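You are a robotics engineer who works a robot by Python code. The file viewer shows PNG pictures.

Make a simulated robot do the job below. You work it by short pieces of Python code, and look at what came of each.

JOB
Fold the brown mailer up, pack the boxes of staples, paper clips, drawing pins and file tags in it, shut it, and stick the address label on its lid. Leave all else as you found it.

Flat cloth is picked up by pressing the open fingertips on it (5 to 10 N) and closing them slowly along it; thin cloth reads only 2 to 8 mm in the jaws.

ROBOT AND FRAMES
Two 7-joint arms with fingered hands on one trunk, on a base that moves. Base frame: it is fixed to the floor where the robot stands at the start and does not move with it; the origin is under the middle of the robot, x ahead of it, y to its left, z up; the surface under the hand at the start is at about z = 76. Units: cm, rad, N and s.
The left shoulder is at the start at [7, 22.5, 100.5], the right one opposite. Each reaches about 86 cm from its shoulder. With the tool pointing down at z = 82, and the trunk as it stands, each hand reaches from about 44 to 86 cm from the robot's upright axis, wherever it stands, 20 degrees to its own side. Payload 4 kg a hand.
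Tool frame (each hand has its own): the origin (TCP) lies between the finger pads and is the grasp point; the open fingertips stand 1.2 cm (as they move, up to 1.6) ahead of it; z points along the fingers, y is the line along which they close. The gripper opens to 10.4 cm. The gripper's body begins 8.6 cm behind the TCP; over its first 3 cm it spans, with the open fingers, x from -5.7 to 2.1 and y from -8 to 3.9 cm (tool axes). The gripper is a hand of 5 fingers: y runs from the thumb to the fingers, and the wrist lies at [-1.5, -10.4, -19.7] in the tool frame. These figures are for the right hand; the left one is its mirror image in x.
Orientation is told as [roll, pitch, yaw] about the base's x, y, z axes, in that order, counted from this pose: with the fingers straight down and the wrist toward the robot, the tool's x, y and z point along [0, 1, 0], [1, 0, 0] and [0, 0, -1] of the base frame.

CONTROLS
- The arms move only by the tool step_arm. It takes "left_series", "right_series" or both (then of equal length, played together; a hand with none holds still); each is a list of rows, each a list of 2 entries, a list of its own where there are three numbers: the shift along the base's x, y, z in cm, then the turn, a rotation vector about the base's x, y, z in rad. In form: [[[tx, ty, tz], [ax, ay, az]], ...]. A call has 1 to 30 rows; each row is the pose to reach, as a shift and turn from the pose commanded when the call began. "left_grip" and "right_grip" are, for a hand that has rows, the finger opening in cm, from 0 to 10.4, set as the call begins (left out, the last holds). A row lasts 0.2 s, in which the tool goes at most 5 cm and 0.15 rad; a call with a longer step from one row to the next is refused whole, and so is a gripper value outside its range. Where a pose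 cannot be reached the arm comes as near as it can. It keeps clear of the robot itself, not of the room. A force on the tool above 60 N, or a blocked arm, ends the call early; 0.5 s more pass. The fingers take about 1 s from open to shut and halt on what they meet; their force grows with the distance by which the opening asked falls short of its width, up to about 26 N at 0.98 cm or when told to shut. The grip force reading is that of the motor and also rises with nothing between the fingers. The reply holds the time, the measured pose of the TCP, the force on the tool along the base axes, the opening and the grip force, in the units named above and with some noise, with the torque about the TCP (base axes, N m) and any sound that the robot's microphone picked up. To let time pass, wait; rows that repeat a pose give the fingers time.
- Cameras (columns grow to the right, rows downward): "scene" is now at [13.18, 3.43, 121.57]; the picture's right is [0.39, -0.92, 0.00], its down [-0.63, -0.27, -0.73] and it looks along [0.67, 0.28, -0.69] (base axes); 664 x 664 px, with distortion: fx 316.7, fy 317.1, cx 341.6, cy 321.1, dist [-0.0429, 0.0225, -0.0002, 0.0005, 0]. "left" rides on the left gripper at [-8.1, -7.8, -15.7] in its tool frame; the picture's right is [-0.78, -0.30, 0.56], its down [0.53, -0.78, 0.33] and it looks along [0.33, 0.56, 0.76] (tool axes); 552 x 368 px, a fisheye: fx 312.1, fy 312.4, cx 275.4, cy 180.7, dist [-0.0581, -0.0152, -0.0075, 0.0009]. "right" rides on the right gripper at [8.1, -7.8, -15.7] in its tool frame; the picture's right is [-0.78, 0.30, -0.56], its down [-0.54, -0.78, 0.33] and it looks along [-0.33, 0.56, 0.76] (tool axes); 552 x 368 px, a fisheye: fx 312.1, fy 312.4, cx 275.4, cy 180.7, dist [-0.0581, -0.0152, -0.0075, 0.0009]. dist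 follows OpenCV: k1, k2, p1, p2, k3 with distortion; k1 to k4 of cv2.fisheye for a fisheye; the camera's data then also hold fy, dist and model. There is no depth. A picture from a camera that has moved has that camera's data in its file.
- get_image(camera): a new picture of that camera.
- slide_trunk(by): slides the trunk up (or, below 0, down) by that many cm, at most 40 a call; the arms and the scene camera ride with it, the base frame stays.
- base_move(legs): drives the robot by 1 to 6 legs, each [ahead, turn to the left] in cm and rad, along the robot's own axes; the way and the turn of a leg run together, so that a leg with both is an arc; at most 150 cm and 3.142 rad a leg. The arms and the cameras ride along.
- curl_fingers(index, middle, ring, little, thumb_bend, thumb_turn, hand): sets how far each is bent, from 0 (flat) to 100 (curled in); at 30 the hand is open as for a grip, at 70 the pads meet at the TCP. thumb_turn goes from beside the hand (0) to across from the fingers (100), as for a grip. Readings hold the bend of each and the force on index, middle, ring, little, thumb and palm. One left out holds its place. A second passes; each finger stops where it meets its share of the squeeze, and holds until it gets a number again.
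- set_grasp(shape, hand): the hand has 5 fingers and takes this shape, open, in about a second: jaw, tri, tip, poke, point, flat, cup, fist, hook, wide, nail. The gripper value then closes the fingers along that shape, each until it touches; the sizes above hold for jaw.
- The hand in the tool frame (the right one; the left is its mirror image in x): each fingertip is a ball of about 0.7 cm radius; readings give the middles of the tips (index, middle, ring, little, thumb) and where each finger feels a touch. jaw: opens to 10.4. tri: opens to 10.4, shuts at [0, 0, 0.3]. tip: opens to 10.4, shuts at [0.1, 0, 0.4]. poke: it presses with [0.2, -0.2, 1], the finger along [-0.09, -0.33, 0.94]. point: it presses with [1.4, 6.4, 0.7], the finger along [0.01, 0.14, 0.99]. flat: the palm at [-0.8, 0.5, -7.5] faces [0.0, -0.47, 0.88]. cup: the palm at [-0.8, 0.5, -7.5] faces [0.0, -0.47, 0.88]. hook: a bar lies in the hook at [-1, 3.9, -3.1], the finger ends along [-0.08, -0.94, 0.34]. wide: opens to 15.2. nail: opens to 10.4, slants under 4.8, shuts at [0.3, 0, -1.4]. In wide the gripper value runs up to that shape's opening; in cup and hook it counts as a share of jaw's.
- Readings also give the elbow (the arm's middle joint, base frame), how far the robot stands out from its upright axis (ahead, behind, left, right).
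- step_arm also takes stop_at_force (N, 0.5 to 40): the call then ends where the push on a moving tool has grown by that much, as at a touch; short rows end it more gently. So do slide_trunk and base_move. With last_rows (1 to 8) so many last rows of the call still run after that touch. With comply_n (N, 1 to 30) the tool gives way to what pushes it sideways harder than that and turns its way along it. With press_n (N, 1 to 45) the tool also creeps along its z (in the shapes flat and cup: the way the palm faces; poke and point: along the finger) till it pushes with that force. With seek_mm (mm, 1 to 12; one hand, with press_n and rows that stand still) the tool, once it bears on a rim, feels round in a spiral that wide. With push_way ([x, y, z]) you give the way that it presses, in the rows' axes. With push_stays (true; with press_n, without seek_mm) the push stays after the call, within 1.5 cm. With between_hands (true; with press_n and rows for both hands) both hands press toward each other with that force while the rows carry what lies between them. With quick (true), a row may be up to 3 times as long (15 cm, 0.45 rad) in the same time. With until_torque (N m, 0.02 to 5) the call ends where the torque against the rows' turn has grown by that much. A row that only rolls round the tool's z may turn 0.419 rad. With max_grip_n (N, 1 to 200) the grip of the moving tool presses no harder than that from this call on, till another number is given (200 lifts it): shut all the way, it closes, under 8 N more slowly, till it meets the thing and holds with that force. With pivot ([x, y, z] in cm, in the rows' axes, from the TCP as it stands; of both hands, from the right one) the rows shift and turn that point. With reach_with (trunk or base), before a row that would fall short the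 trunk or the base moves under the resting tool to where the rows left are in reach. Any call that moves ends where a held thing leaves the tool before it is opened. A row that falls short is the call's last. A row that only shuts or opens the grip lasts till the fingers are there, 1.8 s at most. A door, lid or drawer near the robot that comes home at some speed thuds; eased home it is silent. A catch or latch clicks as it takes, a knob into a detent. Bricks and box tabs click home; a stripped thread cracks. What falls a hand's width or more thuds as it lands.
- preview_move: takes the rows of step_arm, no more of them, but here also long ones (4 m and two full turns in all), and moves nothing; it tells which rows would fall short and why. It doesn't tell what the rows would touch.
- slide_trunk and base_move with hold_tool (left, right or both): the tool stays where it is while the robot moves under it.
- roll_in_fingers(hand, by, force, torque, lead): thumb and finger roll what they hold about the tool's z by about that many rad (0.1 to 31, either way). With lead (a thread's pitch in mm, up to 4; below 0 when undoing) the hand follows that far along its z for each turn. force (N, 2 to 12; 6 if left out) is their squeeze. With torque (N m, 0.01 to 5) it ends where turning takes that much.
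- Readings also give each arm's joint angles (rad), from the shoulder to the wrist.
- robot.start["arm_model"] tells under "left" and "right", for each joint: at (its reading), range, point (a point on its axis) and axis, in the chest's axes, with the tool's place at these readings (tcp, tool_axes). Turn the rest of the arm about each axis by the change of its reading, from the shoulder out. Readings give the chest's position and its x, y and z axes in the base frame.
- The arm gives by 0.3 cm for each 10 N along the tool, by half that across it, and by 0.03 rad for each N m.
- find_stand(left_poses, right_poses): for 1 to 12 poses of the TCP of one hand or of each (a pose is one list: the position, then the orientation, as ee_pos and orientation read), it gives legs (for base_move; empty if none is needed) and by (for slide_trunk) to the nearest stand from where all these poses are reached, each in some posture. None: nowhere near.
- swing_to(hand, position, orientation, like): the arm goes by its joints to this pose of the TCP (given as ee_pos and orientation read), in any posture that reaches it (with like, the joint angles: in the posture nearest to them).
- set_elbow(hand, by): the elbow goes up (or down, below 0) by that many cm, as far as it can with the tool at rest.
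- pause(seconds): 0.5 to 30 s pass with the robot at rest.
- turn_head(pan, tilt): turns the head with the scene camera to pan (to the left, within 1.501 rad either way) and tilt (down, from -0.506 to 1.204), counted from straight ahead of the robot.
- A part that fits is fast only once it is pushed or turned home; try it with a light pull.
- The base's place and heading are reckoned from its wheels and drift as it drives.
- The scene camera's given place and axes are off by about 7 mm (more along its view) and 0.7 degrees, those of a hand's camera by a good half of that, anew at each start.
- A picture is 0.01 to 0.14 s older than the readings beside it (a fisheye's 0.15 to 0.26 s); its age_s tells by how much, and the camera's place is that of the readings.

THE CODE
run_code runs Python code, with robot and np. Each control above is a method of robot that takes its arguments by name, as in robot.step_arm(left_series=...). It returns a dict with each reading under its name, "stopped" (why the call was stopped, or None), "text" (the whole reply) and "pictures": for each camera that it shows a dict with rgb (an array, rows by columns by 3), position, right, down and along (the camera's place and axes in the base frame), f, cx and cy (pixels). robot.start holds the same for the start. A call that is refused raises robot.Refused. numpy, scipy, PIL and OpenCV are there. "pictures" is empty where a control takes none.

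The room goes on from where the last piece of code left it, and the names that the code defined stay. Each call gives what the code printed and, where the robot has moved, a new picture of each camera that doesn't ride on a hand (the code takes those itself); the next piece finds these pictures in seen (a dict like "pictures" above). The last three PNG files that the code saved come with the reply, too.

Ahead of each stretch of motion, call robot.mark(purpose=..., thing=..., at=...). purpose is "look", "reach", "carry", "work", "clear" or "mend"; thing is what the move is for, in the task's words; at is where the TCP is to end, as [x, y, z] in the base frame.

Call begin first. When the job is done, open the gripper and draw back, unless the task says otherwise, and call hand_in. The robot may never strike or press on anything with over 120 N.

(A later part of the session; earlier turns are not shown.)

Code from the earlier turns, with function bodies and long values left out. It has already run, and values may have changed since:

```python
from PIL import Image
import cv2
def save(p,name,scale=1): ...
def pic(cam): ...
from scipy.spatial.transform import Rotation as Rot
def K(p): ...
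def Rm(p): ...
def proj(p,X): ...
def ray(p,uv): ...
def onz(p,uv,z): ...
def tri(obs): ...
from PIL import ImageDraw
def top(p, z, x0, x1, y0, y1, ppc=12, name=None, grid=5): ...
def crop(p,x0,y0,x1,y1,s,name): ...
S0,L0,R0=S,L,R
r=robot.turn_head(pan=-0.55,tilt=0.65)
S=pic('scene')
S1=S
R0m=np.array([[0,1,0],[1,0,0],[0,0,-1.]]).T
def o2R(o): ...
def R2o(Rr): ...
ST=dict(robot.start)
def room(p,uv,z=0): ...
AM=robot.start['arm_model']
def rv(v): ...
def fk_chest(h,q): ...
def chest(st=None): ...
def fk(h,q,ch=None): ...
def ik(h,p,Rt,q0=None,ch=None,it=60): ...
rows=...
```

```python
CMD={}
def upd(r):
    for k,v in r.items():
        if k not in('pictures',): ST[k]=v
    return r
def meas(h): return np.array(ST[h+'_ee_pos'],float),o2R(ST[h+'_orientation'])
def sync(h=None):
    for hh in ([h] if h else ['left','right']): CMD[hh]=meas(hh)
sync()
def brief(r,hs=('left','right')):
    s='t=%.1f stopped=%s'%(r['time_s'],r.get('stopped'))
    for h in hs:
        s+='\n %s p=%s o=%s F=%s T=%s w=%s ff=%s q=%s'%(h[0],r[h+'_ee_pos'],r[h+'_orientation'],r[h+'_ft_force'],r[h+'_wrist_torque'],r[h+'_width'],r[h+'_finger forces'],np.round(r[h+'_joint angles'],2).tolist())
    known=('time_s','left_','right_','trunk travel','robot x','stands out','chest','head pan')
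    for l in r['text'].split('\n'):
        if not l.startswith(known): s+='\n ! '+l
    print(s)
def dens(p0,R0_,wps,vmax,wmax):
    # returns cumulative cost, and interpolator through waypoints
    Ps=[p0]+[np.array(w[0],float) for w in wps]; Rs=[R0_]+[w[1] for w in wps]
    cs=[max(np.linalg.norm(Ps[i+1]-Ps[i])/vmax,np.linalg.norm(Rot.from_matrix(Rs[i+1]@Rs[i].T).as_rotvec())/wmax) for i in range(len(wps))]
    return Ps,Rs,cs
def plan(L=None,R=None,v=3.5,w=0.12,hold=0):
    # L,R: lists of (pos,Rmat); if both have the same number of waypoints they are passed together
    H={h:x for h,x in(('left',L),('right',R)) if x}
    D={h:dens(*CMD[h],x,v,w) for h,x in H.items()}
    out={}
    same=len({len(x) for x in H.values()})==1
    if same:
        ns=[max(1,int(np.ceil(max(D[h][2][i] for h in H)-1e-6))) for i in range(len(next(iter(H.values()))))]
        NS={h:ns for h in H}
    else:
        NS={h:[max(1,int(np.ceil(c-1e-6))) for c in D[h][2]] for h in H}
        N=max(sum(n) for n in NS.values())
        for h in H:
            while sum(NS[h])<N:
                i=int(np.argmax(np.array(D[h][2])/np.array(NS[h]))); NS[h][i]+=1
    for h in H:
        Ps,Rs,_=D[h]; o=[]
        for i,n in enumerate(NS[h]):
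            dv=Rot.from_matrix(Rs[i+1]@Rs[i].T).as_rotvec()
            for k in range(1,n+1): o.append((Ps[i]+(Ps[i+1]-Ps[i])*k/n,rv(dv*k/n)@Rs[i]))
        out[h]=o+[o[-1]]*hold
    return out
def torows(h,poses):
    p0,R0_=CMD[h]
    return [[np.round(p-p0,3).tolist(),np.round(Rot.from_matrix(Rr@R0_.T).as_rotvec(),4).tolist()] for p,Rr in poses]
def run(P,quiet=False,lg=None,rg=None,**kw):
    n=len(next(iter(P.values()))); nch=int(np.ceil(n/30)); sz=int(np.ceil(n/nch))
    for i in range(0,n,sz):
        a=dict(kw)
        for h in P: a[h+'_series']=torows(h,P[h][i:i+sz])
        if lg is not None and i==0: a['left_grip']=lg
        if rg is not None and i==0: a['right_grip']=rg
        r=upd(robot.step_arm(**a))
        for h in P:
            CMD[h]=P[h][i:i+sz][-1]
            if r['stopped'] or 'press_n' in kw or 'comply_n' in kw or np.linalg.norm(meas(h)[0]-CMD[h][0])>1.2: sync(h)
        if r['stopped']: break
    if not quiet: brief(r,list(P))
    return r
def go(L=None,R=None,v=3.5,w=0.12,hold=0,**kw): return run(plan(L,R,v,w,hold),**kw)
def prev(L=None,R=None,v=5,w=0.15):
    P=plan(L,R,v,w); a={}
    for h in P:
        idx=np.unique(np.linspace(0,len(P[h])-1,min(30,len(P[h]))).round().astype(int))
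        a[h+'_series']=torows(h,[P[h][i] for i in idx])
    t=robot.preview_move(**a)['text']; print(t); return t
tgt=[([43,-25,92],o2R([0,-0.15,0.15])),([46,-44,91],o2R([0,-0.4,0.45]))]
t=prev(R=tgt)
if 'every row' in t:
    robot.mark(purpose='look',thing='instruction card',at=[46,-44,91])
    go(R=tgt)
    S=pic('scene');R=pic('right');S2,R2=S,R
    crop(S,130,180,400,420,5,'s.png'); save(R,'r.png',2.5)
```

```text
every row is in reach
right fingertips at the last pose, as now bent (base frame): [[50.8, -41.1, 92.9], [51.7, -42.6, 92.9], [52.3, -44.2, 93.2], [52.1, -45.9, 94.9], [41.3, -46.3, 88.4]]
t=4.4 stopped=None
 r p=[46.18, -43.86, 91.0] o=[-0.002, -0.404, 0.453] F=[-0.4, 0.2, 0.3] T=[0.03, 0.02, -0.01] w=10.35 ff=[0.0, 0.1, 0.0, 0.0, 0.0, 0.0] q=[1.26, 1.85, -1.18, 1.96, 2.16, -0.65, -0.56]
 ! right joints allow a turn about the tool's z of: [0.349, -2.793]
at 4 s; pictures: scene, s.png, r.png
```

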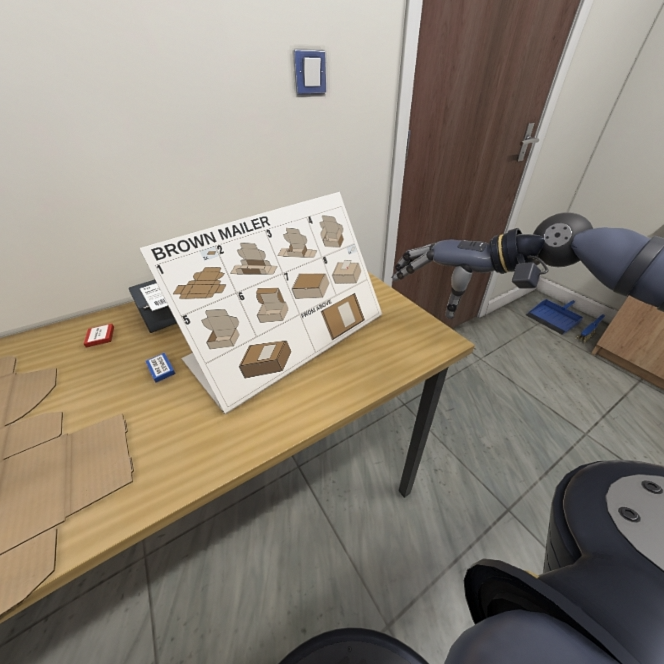

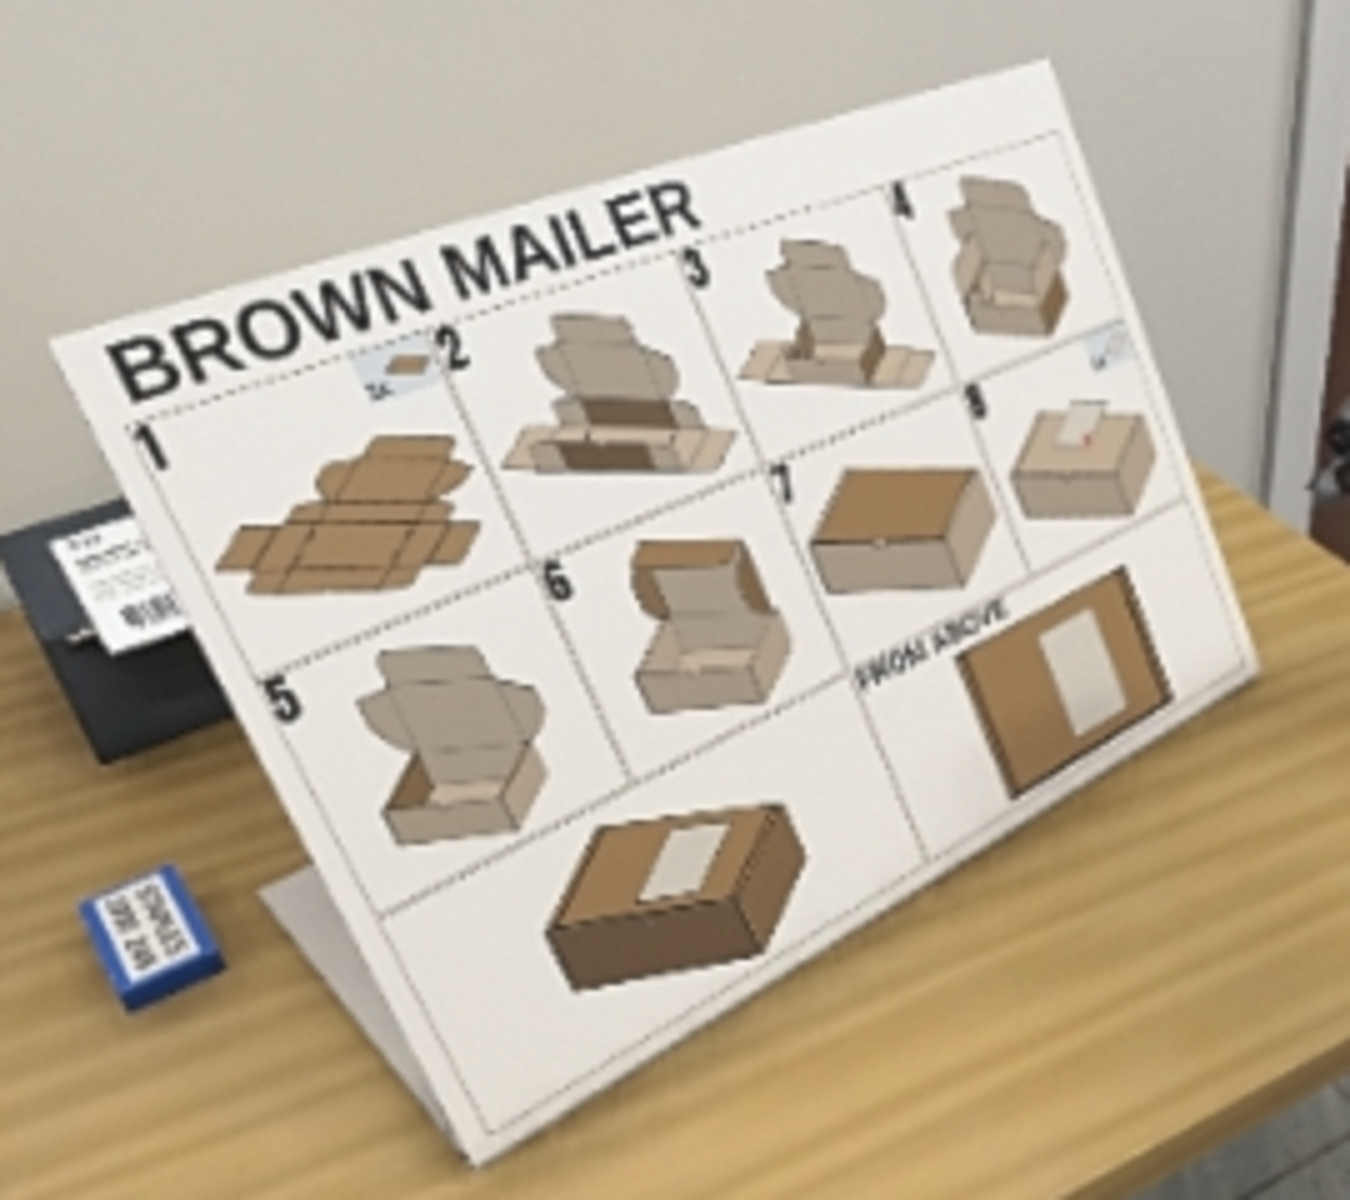

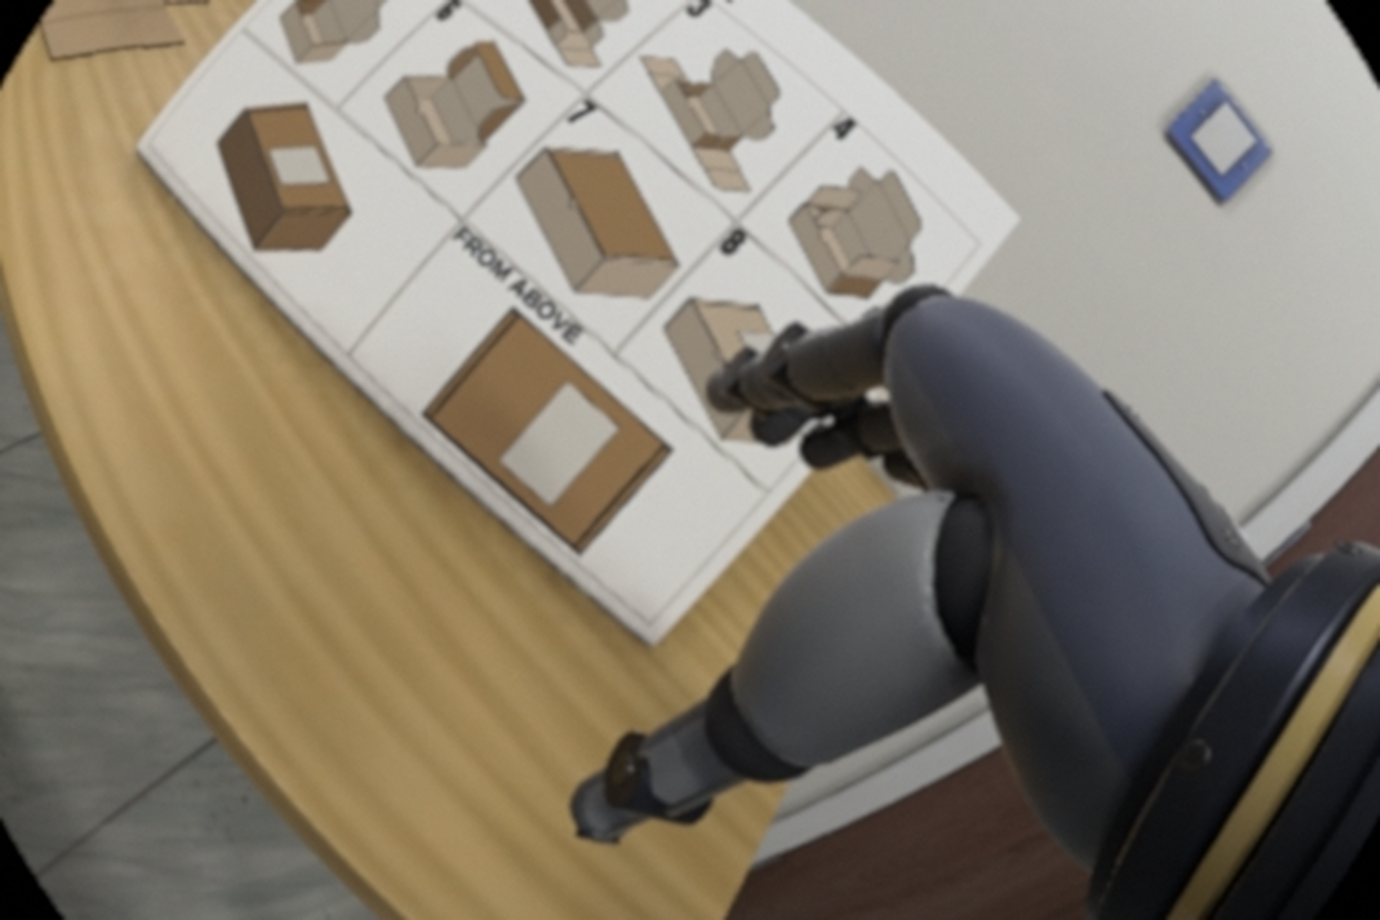

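```python
def sc(u,v): return (130+u/5-0.4,180+v/5-0.4)
cS=[sc(52,338),sc(1048,58),sc(1262,676),sc(475,1168)]
cR={1:(1020/2.5,217/2.5),2:(654/2.5,645/2.5),3:(138/2.5,148/2.5)}
for i,uv in cR.items(): print(i,tri([(S2,cS[i]),(R2,uv)]))
def norm(p,uv):
    d=ray(p,uv)@Rm(p).T; return d[:,:2]/d[:,2:]
def rect(p,src,dst,W,H):
    Hh,_=cv2.findHomography(np.array(dst,float),norm(p,src))
    g=np.stack(np.meshgrid(np.arange(W),np.arange(H)),-1).astype(float)
    n=cv2.perspectiveTransform(g.reshape(-1,1,2),Hh).reshape(H,W,2)
    X=np.concatenate([n,np.ones((H,W,1))],-1)@Rm(p)+p['position']
    uv=proj(p,X).astype(np.float32)
    return cv2.remap(p['rgb'],uv[...,0],uv[...,1],cv2.INTER_CUBIC),Hh
def avgpic(cam,n=6):
    ps=[pic(cam) for i in range(n)]; p=dict(ps[-1]); p['rgb']=np.mean([q['rgb'] for q in ps],0).astype(np.uint8); return p
S2=avgpic('scene');R2=avgpic('right')
im,Hh=rect(S2,cS,[(0,0),(1400,0),(1400,1050),(0,1050)],1400,1050); Image.fromarray(im).save('s.png')
X={i:tri([(S2,cS[i]),(R2,uv)])[0] for i,uv in cR.items()}
X[0]=X[1]+X[3]-X[2]
im,Hh=rect(R2,[proj(R2,X[0]),cR[1],cR[2],cR[3]],[(0,0),(1400,0),(1400,1050),(0,1050)],1400,1050); Image.fromarray(im).save('r.png')
```

```text
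1 (array([ 76.26221931, -43.09444605, 103.20665782]), [np.float64(0.2494258789993809), np.float64(0.24942587899935084)])
2 (array([ 61.74861669, -46.5159563 ,  76.18920968]), [np.float64(0.1373981975192096), np.float64(0.13739819751921664)])
3 (array([52.17871637, -5.12509933, 76.92454523]), [np.float64(0.06549429989677011), np.float64(0.06549429989676762)])
at 4 s; pictures: s.png, r.png
```

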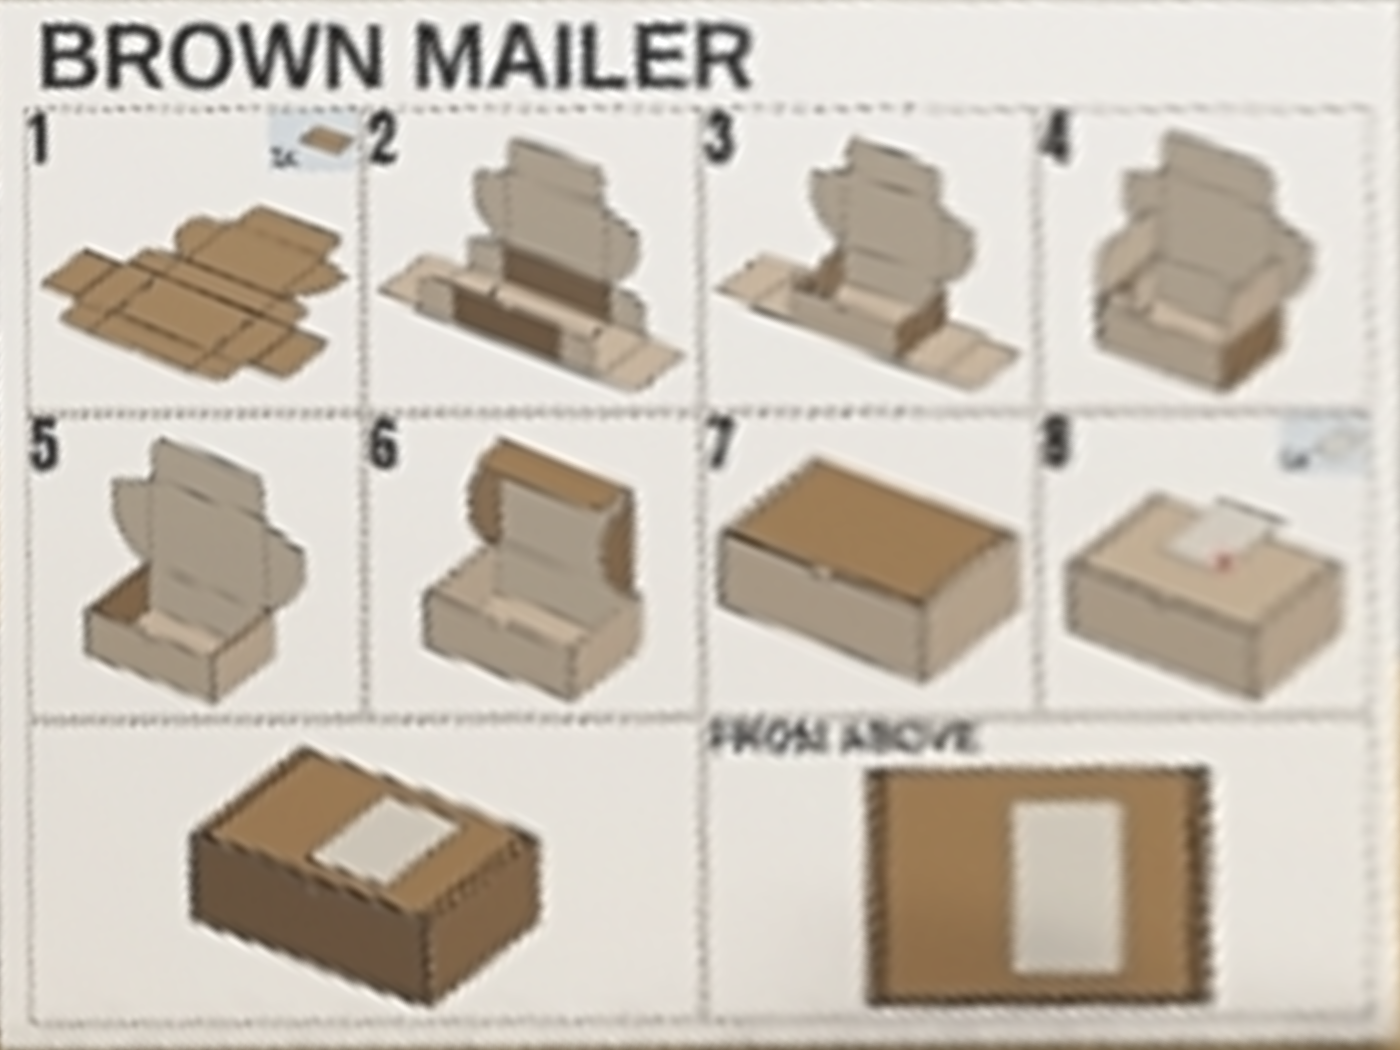

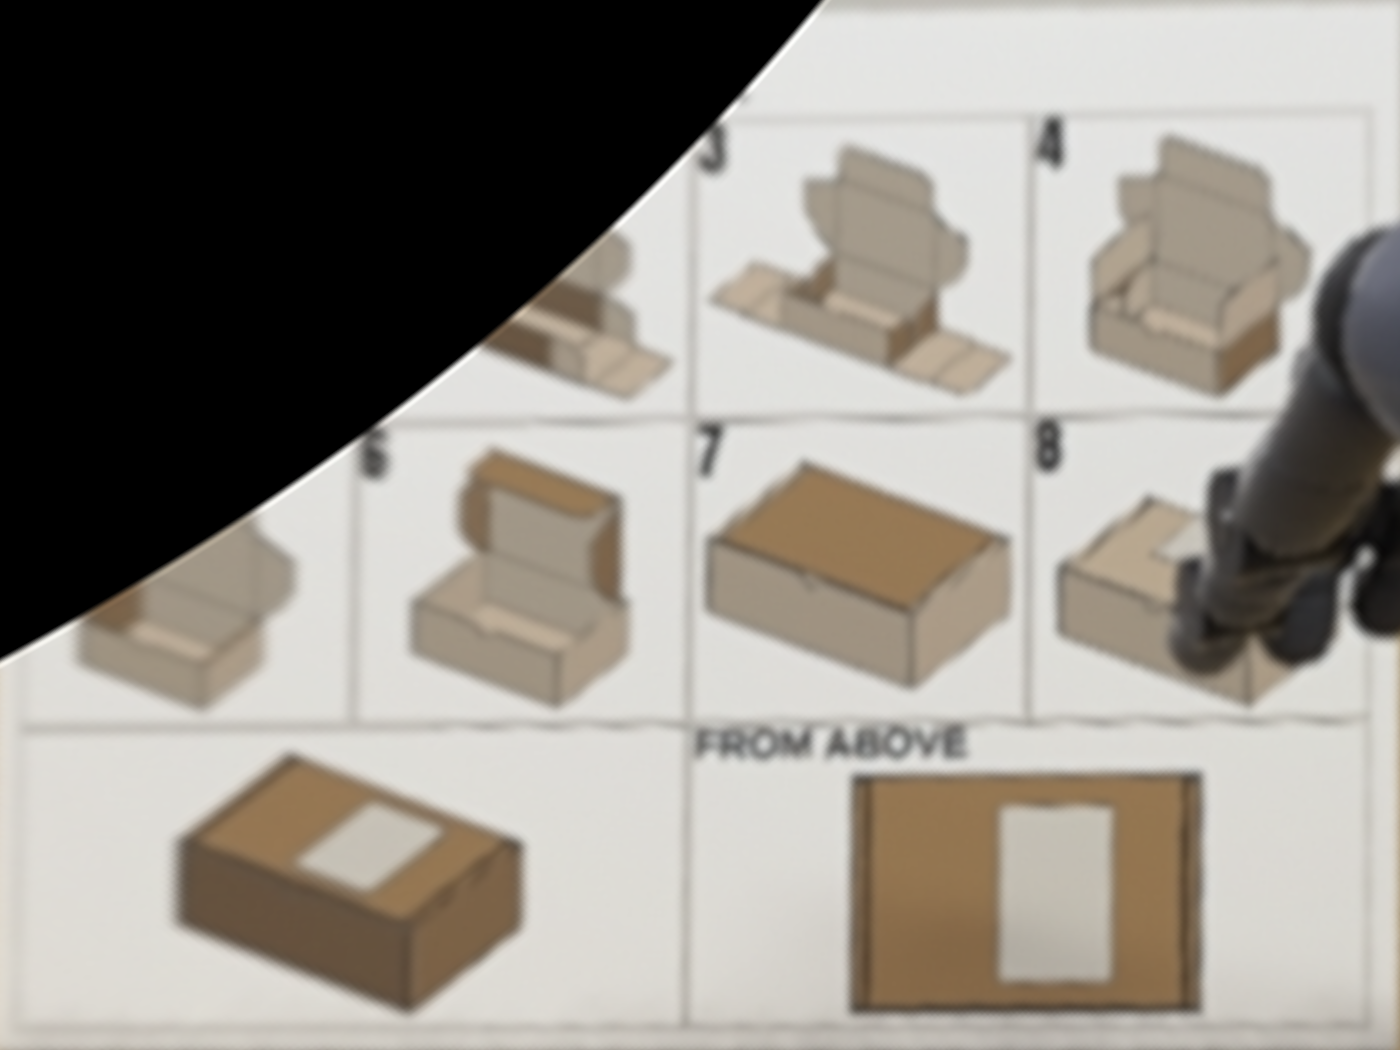

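```python
robot.mark(purpose='reach',thing='brown mailer blank',at=[44,17,94])
go(R=[([42,-20,94],o2R([0,-0.2,0.35]))])
r=upd(robot.base_move(legs=[[0,1.5],[37,0],[0,-1.456]])); sync(); brief(r); print(r['robot x, y, heading'],r['chest position'])
r=upd(robot.turn_head(pan=-0.1,tilt=0.8)); sync()
S=avgpic('scene',3);L=avgpic('left',3);R=avgpic('right',3); S3,L3,R3=S,L,R
save(S,'s.png',2);save(L,'l.png',2);save(R,'r.png',2)
```

```text
t=6.5 stopped=None
 r p=[42.12, -19.86, 93.93] o=[-0.002, -0.199, 0.351] F=[0.5, 0.5, 0.0] T=[0.02, -0.01, 0.05] w=10.35 ff=[0.0, 0.0, 0.0, 0.0, 0.0, 0.0] q=[1.32, 1.22, -0.8, 2.47, 1.29, -1.42, 0.86]
 ! right joints allow a turn about the tool's z of: [2.443, -3.84]
t=16.2 stopped=None
 l p=[46.69, 63.9, 102.7] o=[0.001, 0.0, 0.014] F=[0.1, 0.0, 0.8] T=[0.02, -0.02, 0.01] w=10.36 ff=[0.1, 0.0, 0.0, 0.0, 0.0, 0.0] q=[1.48, 0.98, -0.62, 2.09, 1.37, -2.01, 0.87]
 r p=[44.92, 16.3, 94.01] o=[0.0, -0.197, 0.368] F=[-0.8, -0.1, 1.0] T=[0.01, 0.02, 0.01] w=10.35 ff=[0.1, 0.0, 0.0, 0.0, 0.0, 0.1] q=[1.31, 1.22, -0.79, 2.46, 1.29, -1.42, 0.85]
[2.57, 35.65, 0.015] [2.43, 35.69, 100.34]
at 17 s; pictures: scene, s.png, l.png, r.png
```

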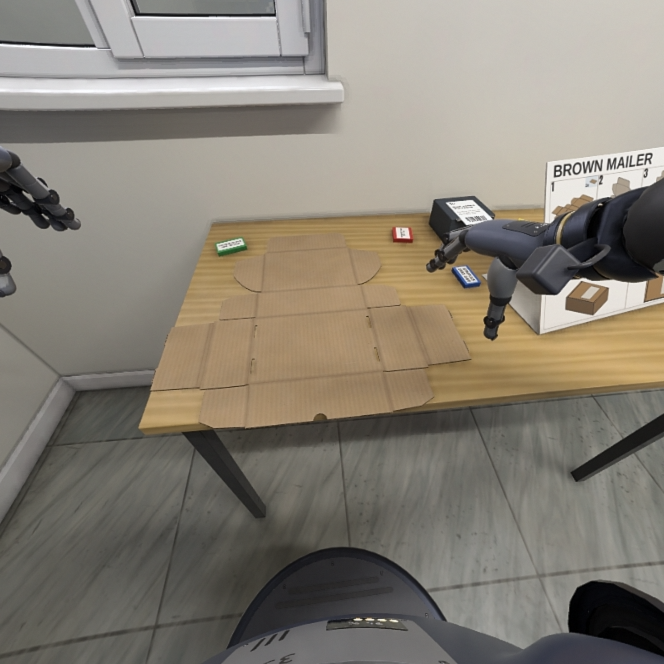

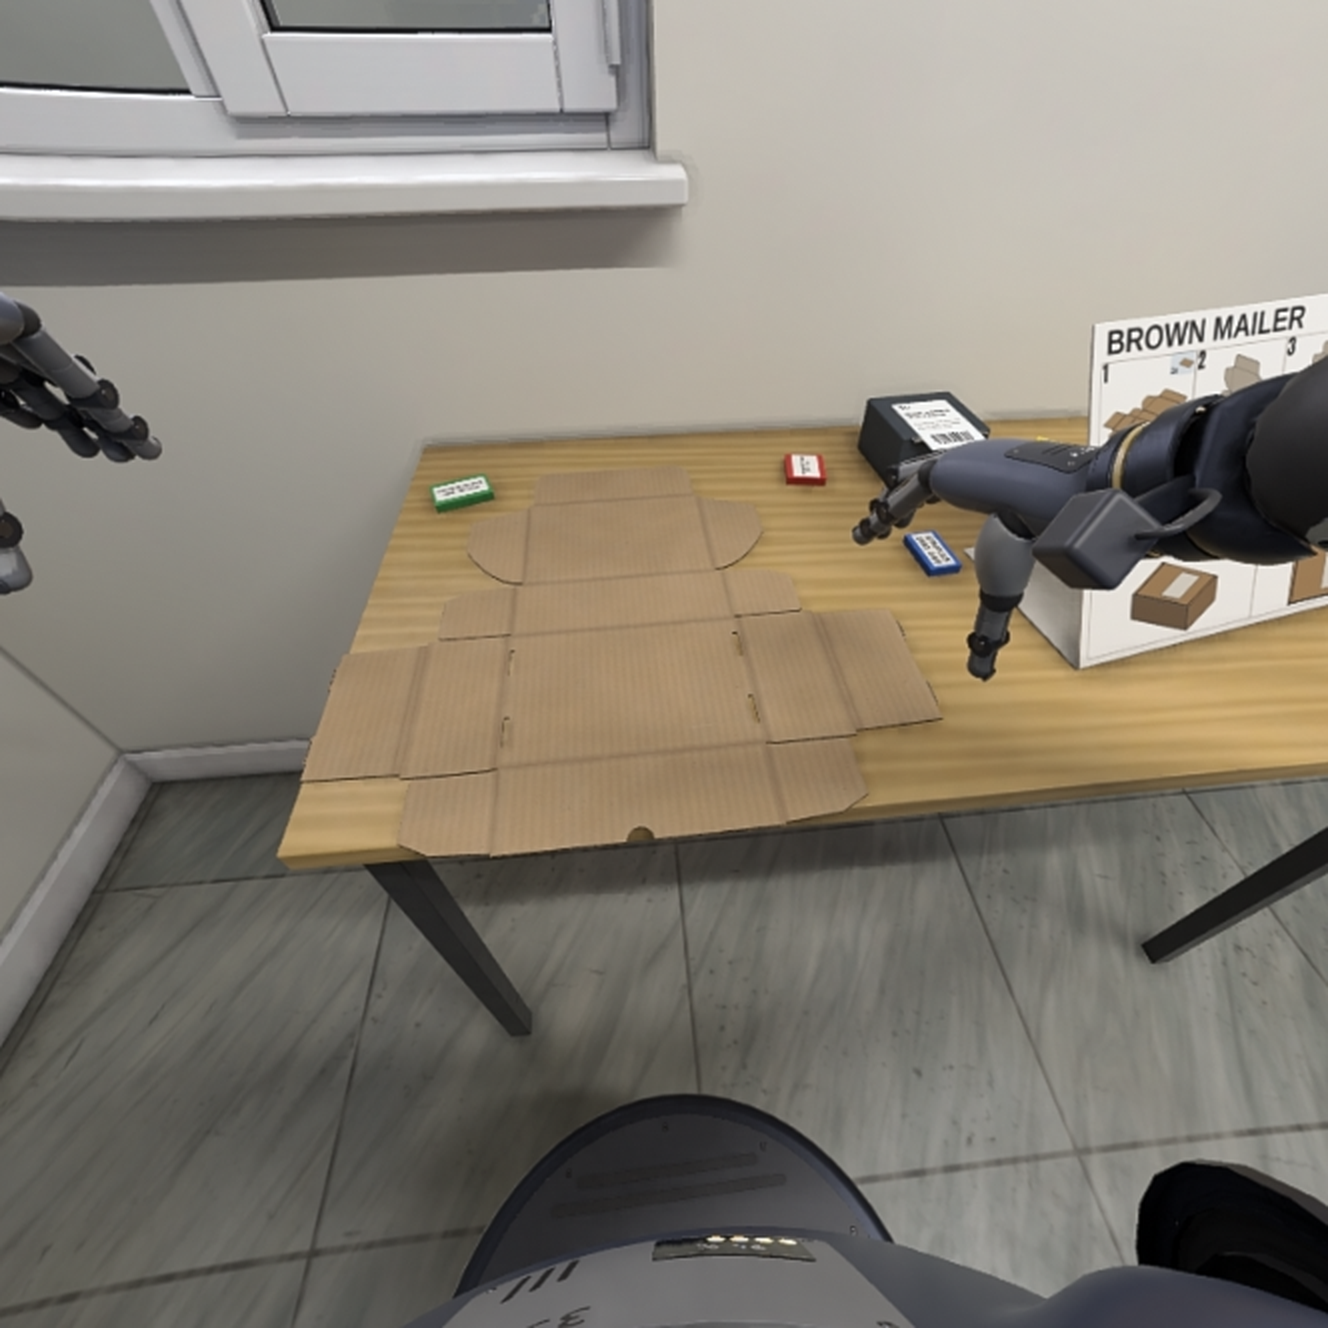

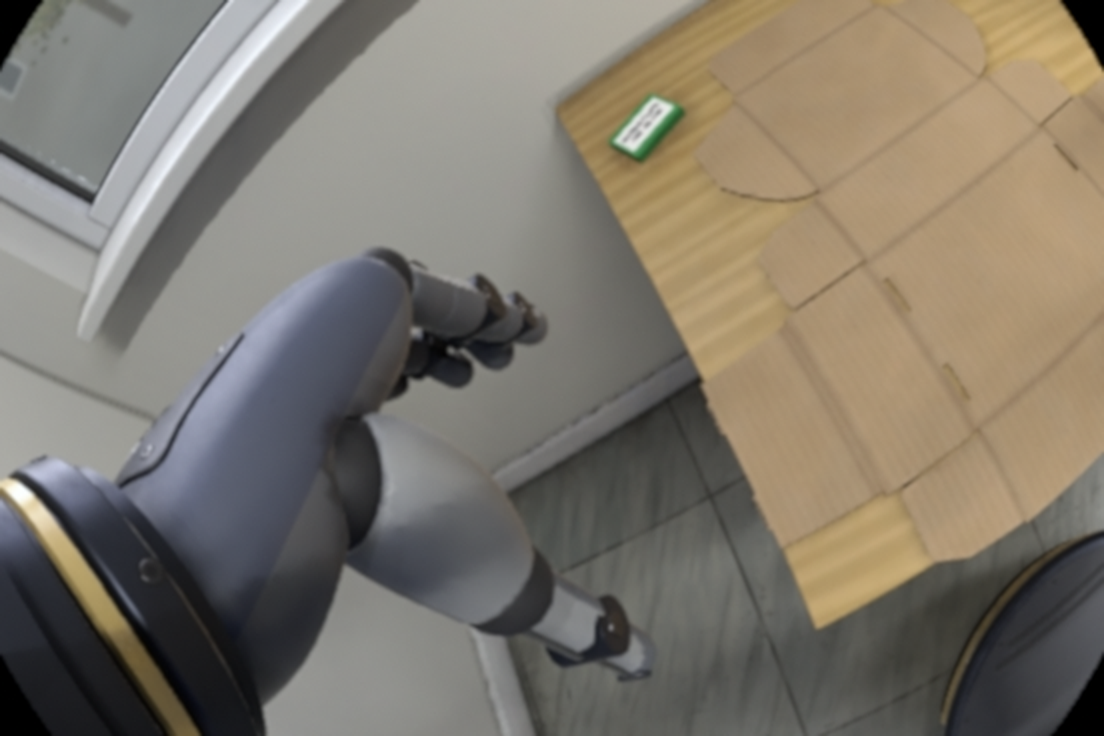

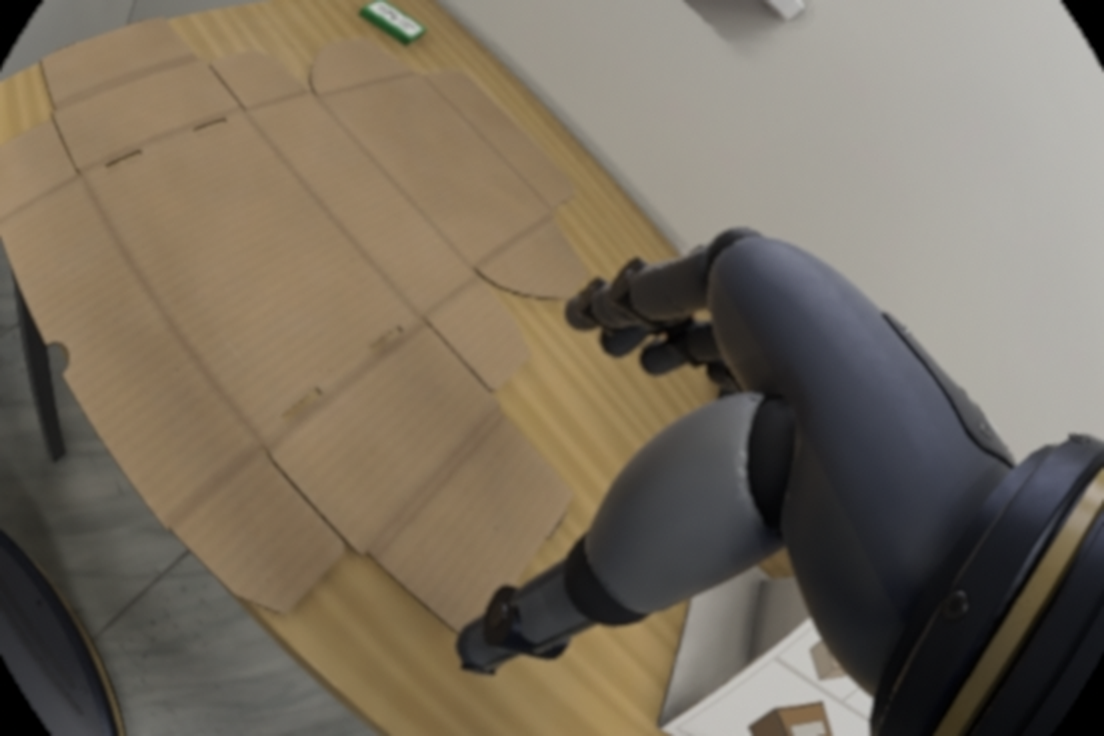

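```python
top(S3,76.3,34,98,4,70,20,'s.png'); top(L3,76.3,34,98,4,70,20,'l.png'); top(R3,76.3,34,98,4,70,20,'r.png')
```

```text
at 17 s; pictures: s.png, l.png, r.png
```

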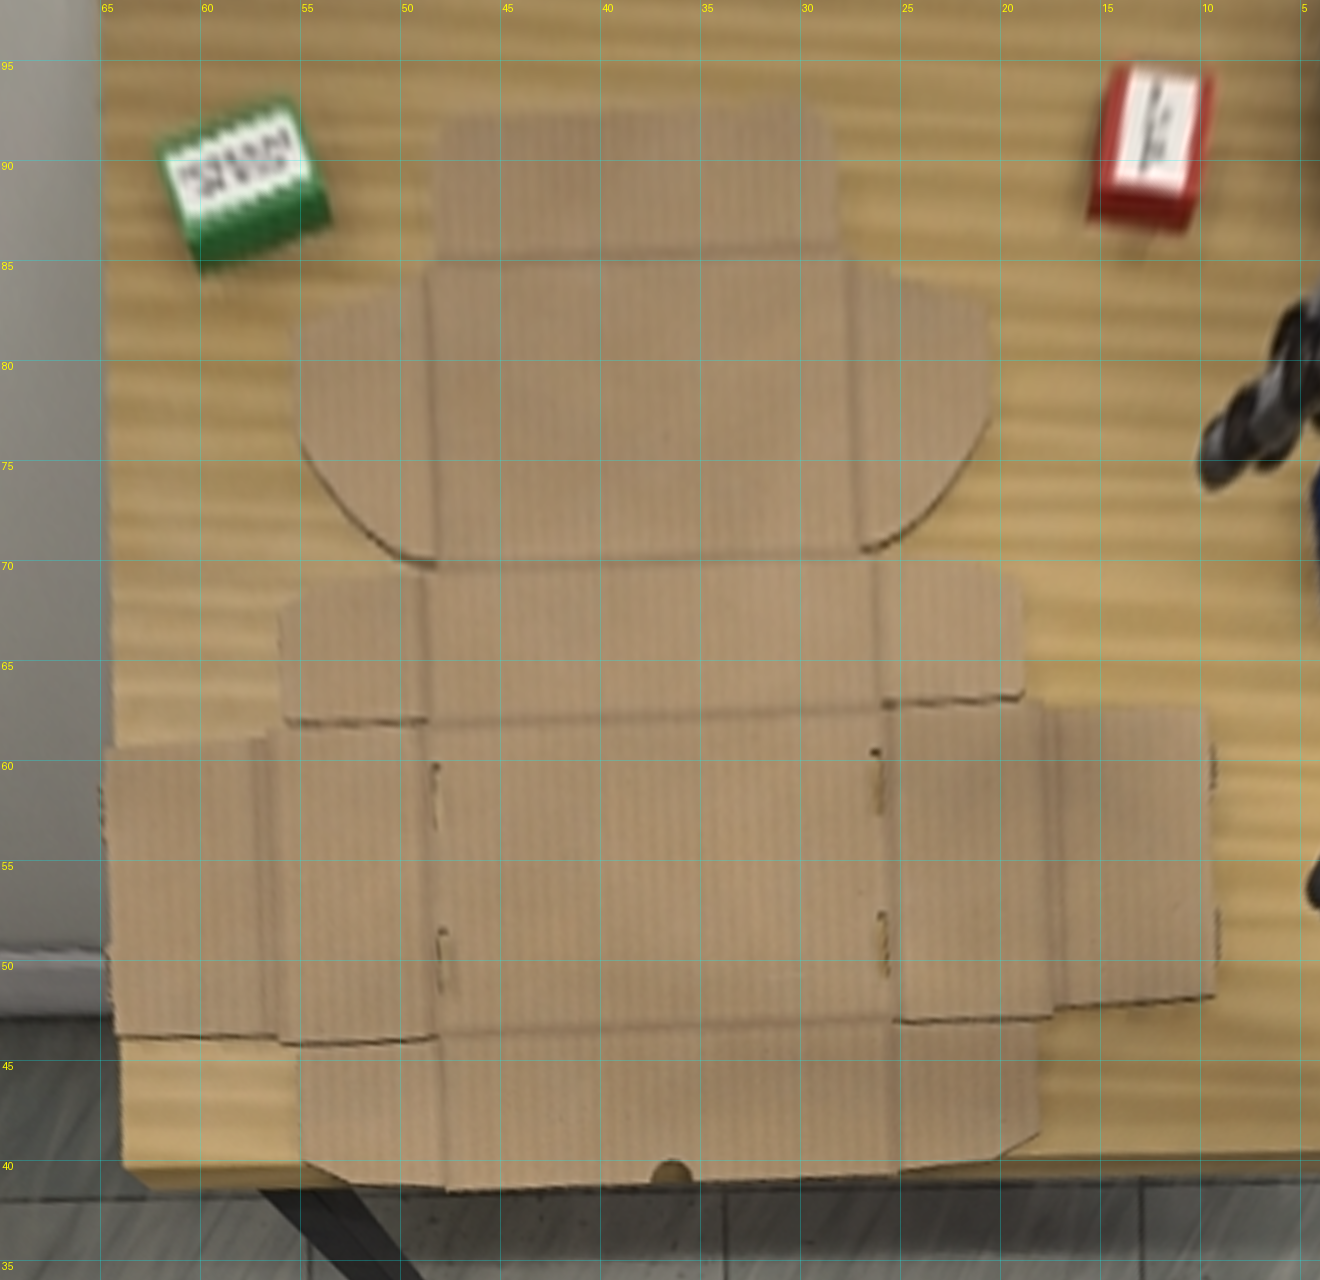

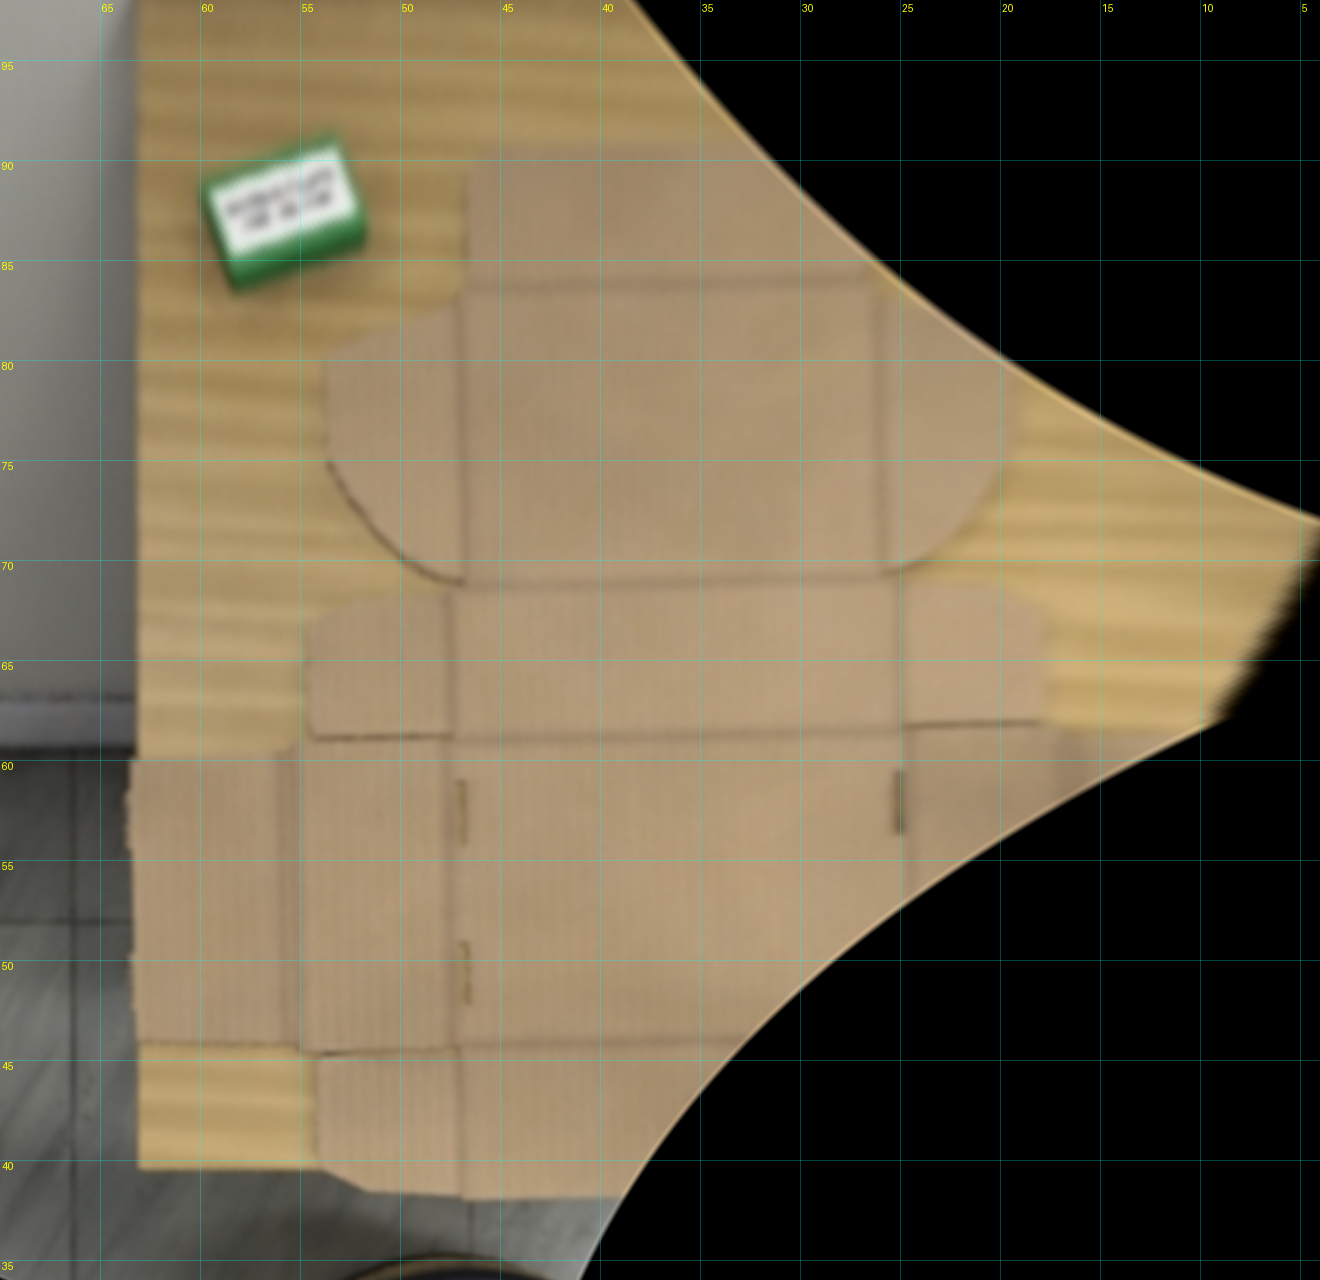

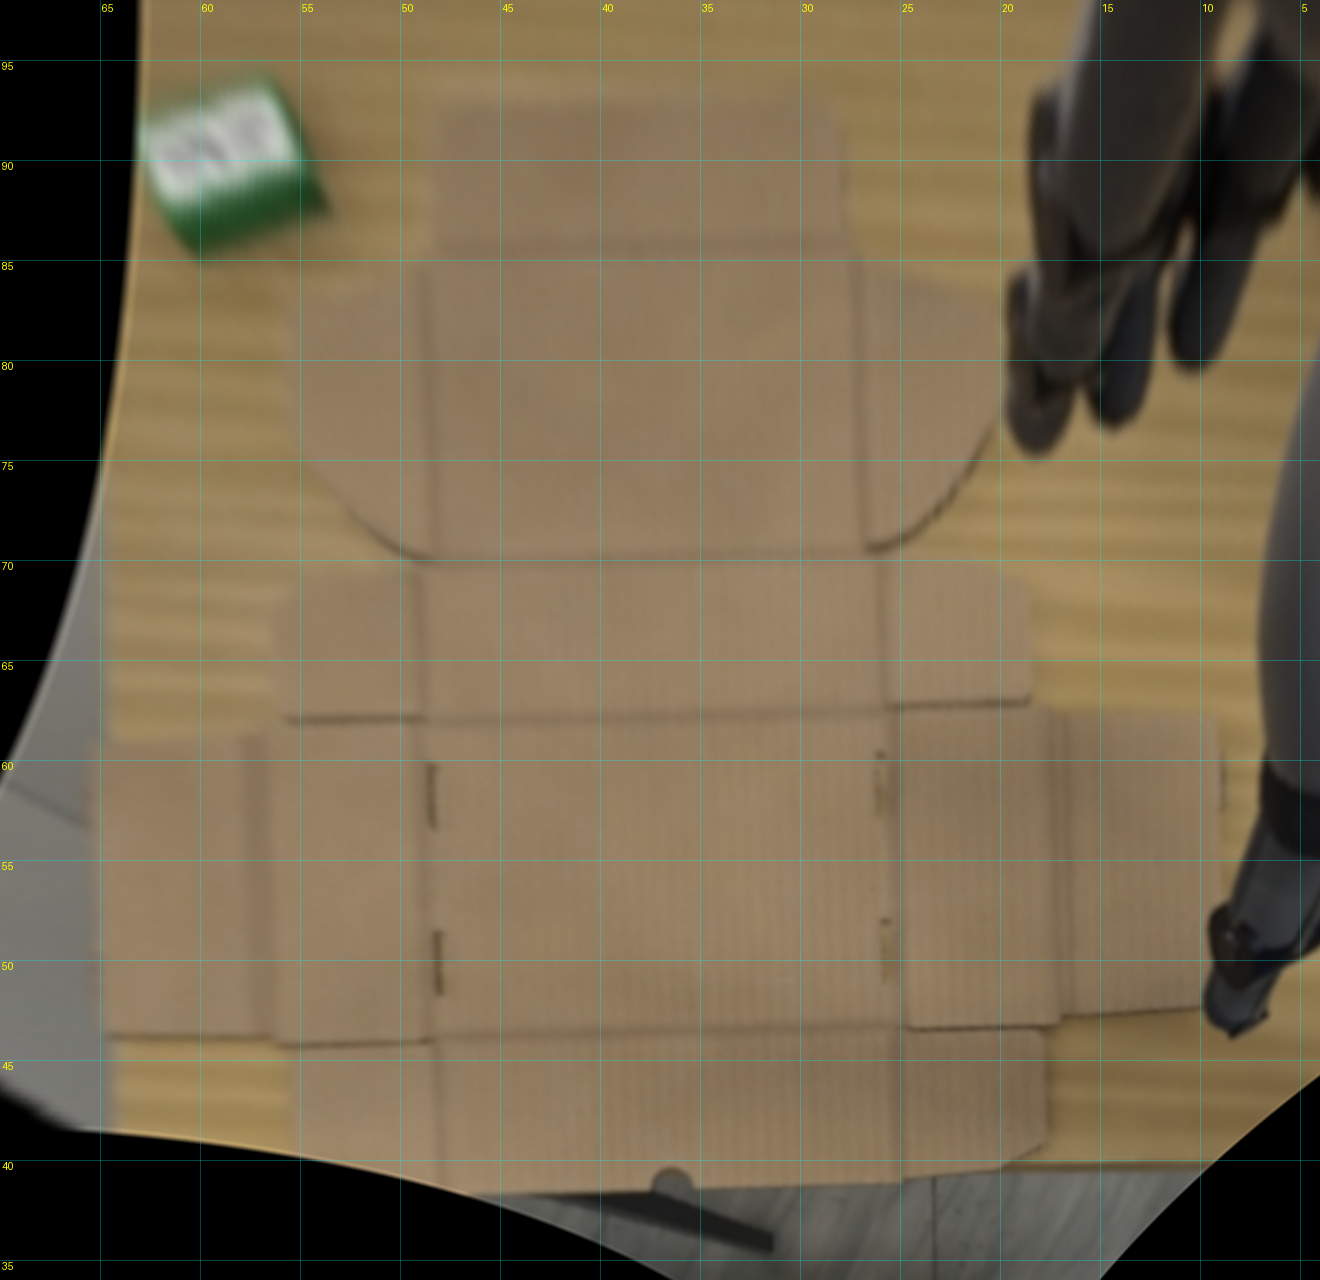

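```python
def tips(h,st=None):
    st=st or ST
    return np.array(st[h+'_fingertips'])@o2R(st[h+'_orientation']).T+np.array(st[h+'_ee_pos'])
ST3=dict(ST); ST0=robot.start
ST2=dict(ST0); ST2['right_ee_pos']=[46.18,-43.86,91.0]; ST2['right_orientation']=[-0.002,-0.404,0.453]
def patch(p,X,half=16,s=10,rad=0.7):
    uv=proj(p,X); u0,v0=int(round(uv[0]))-half,int(round(uv[1]))-half
    im=Image.fromarray(p['rgb']).crop((u0,v0,u0+2*half,v0+2*half)).resize((2*half*s,2*half*s),Image.BICUBIC)
    d=ImageDraw.Draw(im); c=(uv-[u0,v0]+.5)*s; rr=rad/np.linalg.norm(X-p['position'])*p['f']*s
    d.ellipse([c[0]-rr,c[1]-rr,c[0]+rr,c[1]+rr],outline=(255,0,0)); d.text((2,2),'%d %d'%(u0,v0),fill=(0,255,0))
    return im,(u0,v0)
items=[(S0,ST0,'left',4),(S0,ST0,'left',0),(S0,ST0,'right',4),(S0,ST0,'right',0),(S1,ST0,'right',4),(S2,ST2,'right',4),(S2,ST2,'right',0),(S3,ST3,'right',4),(S3,ST3,'right',0),(S3,ST3,'left',0),(L3,ST3,'left',0),(L3,ST3,'left',4),(R3,ST3,'right',0),(R3,ST3,'right',4),(R3,ST3,'right',1),(L3,ST3,'left',1)]
M=Image.new('RGB',(1280,1280));org=[]
for i,(p,st,h,k) in enumerate(items):
    im,o=patch(p,tips(h,st)[k]); M.paste(im,(i%4*320,i//4*320)); org.append(o)
M.save('s.png')
```

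```text
at 17 s; pictures: s.png
```

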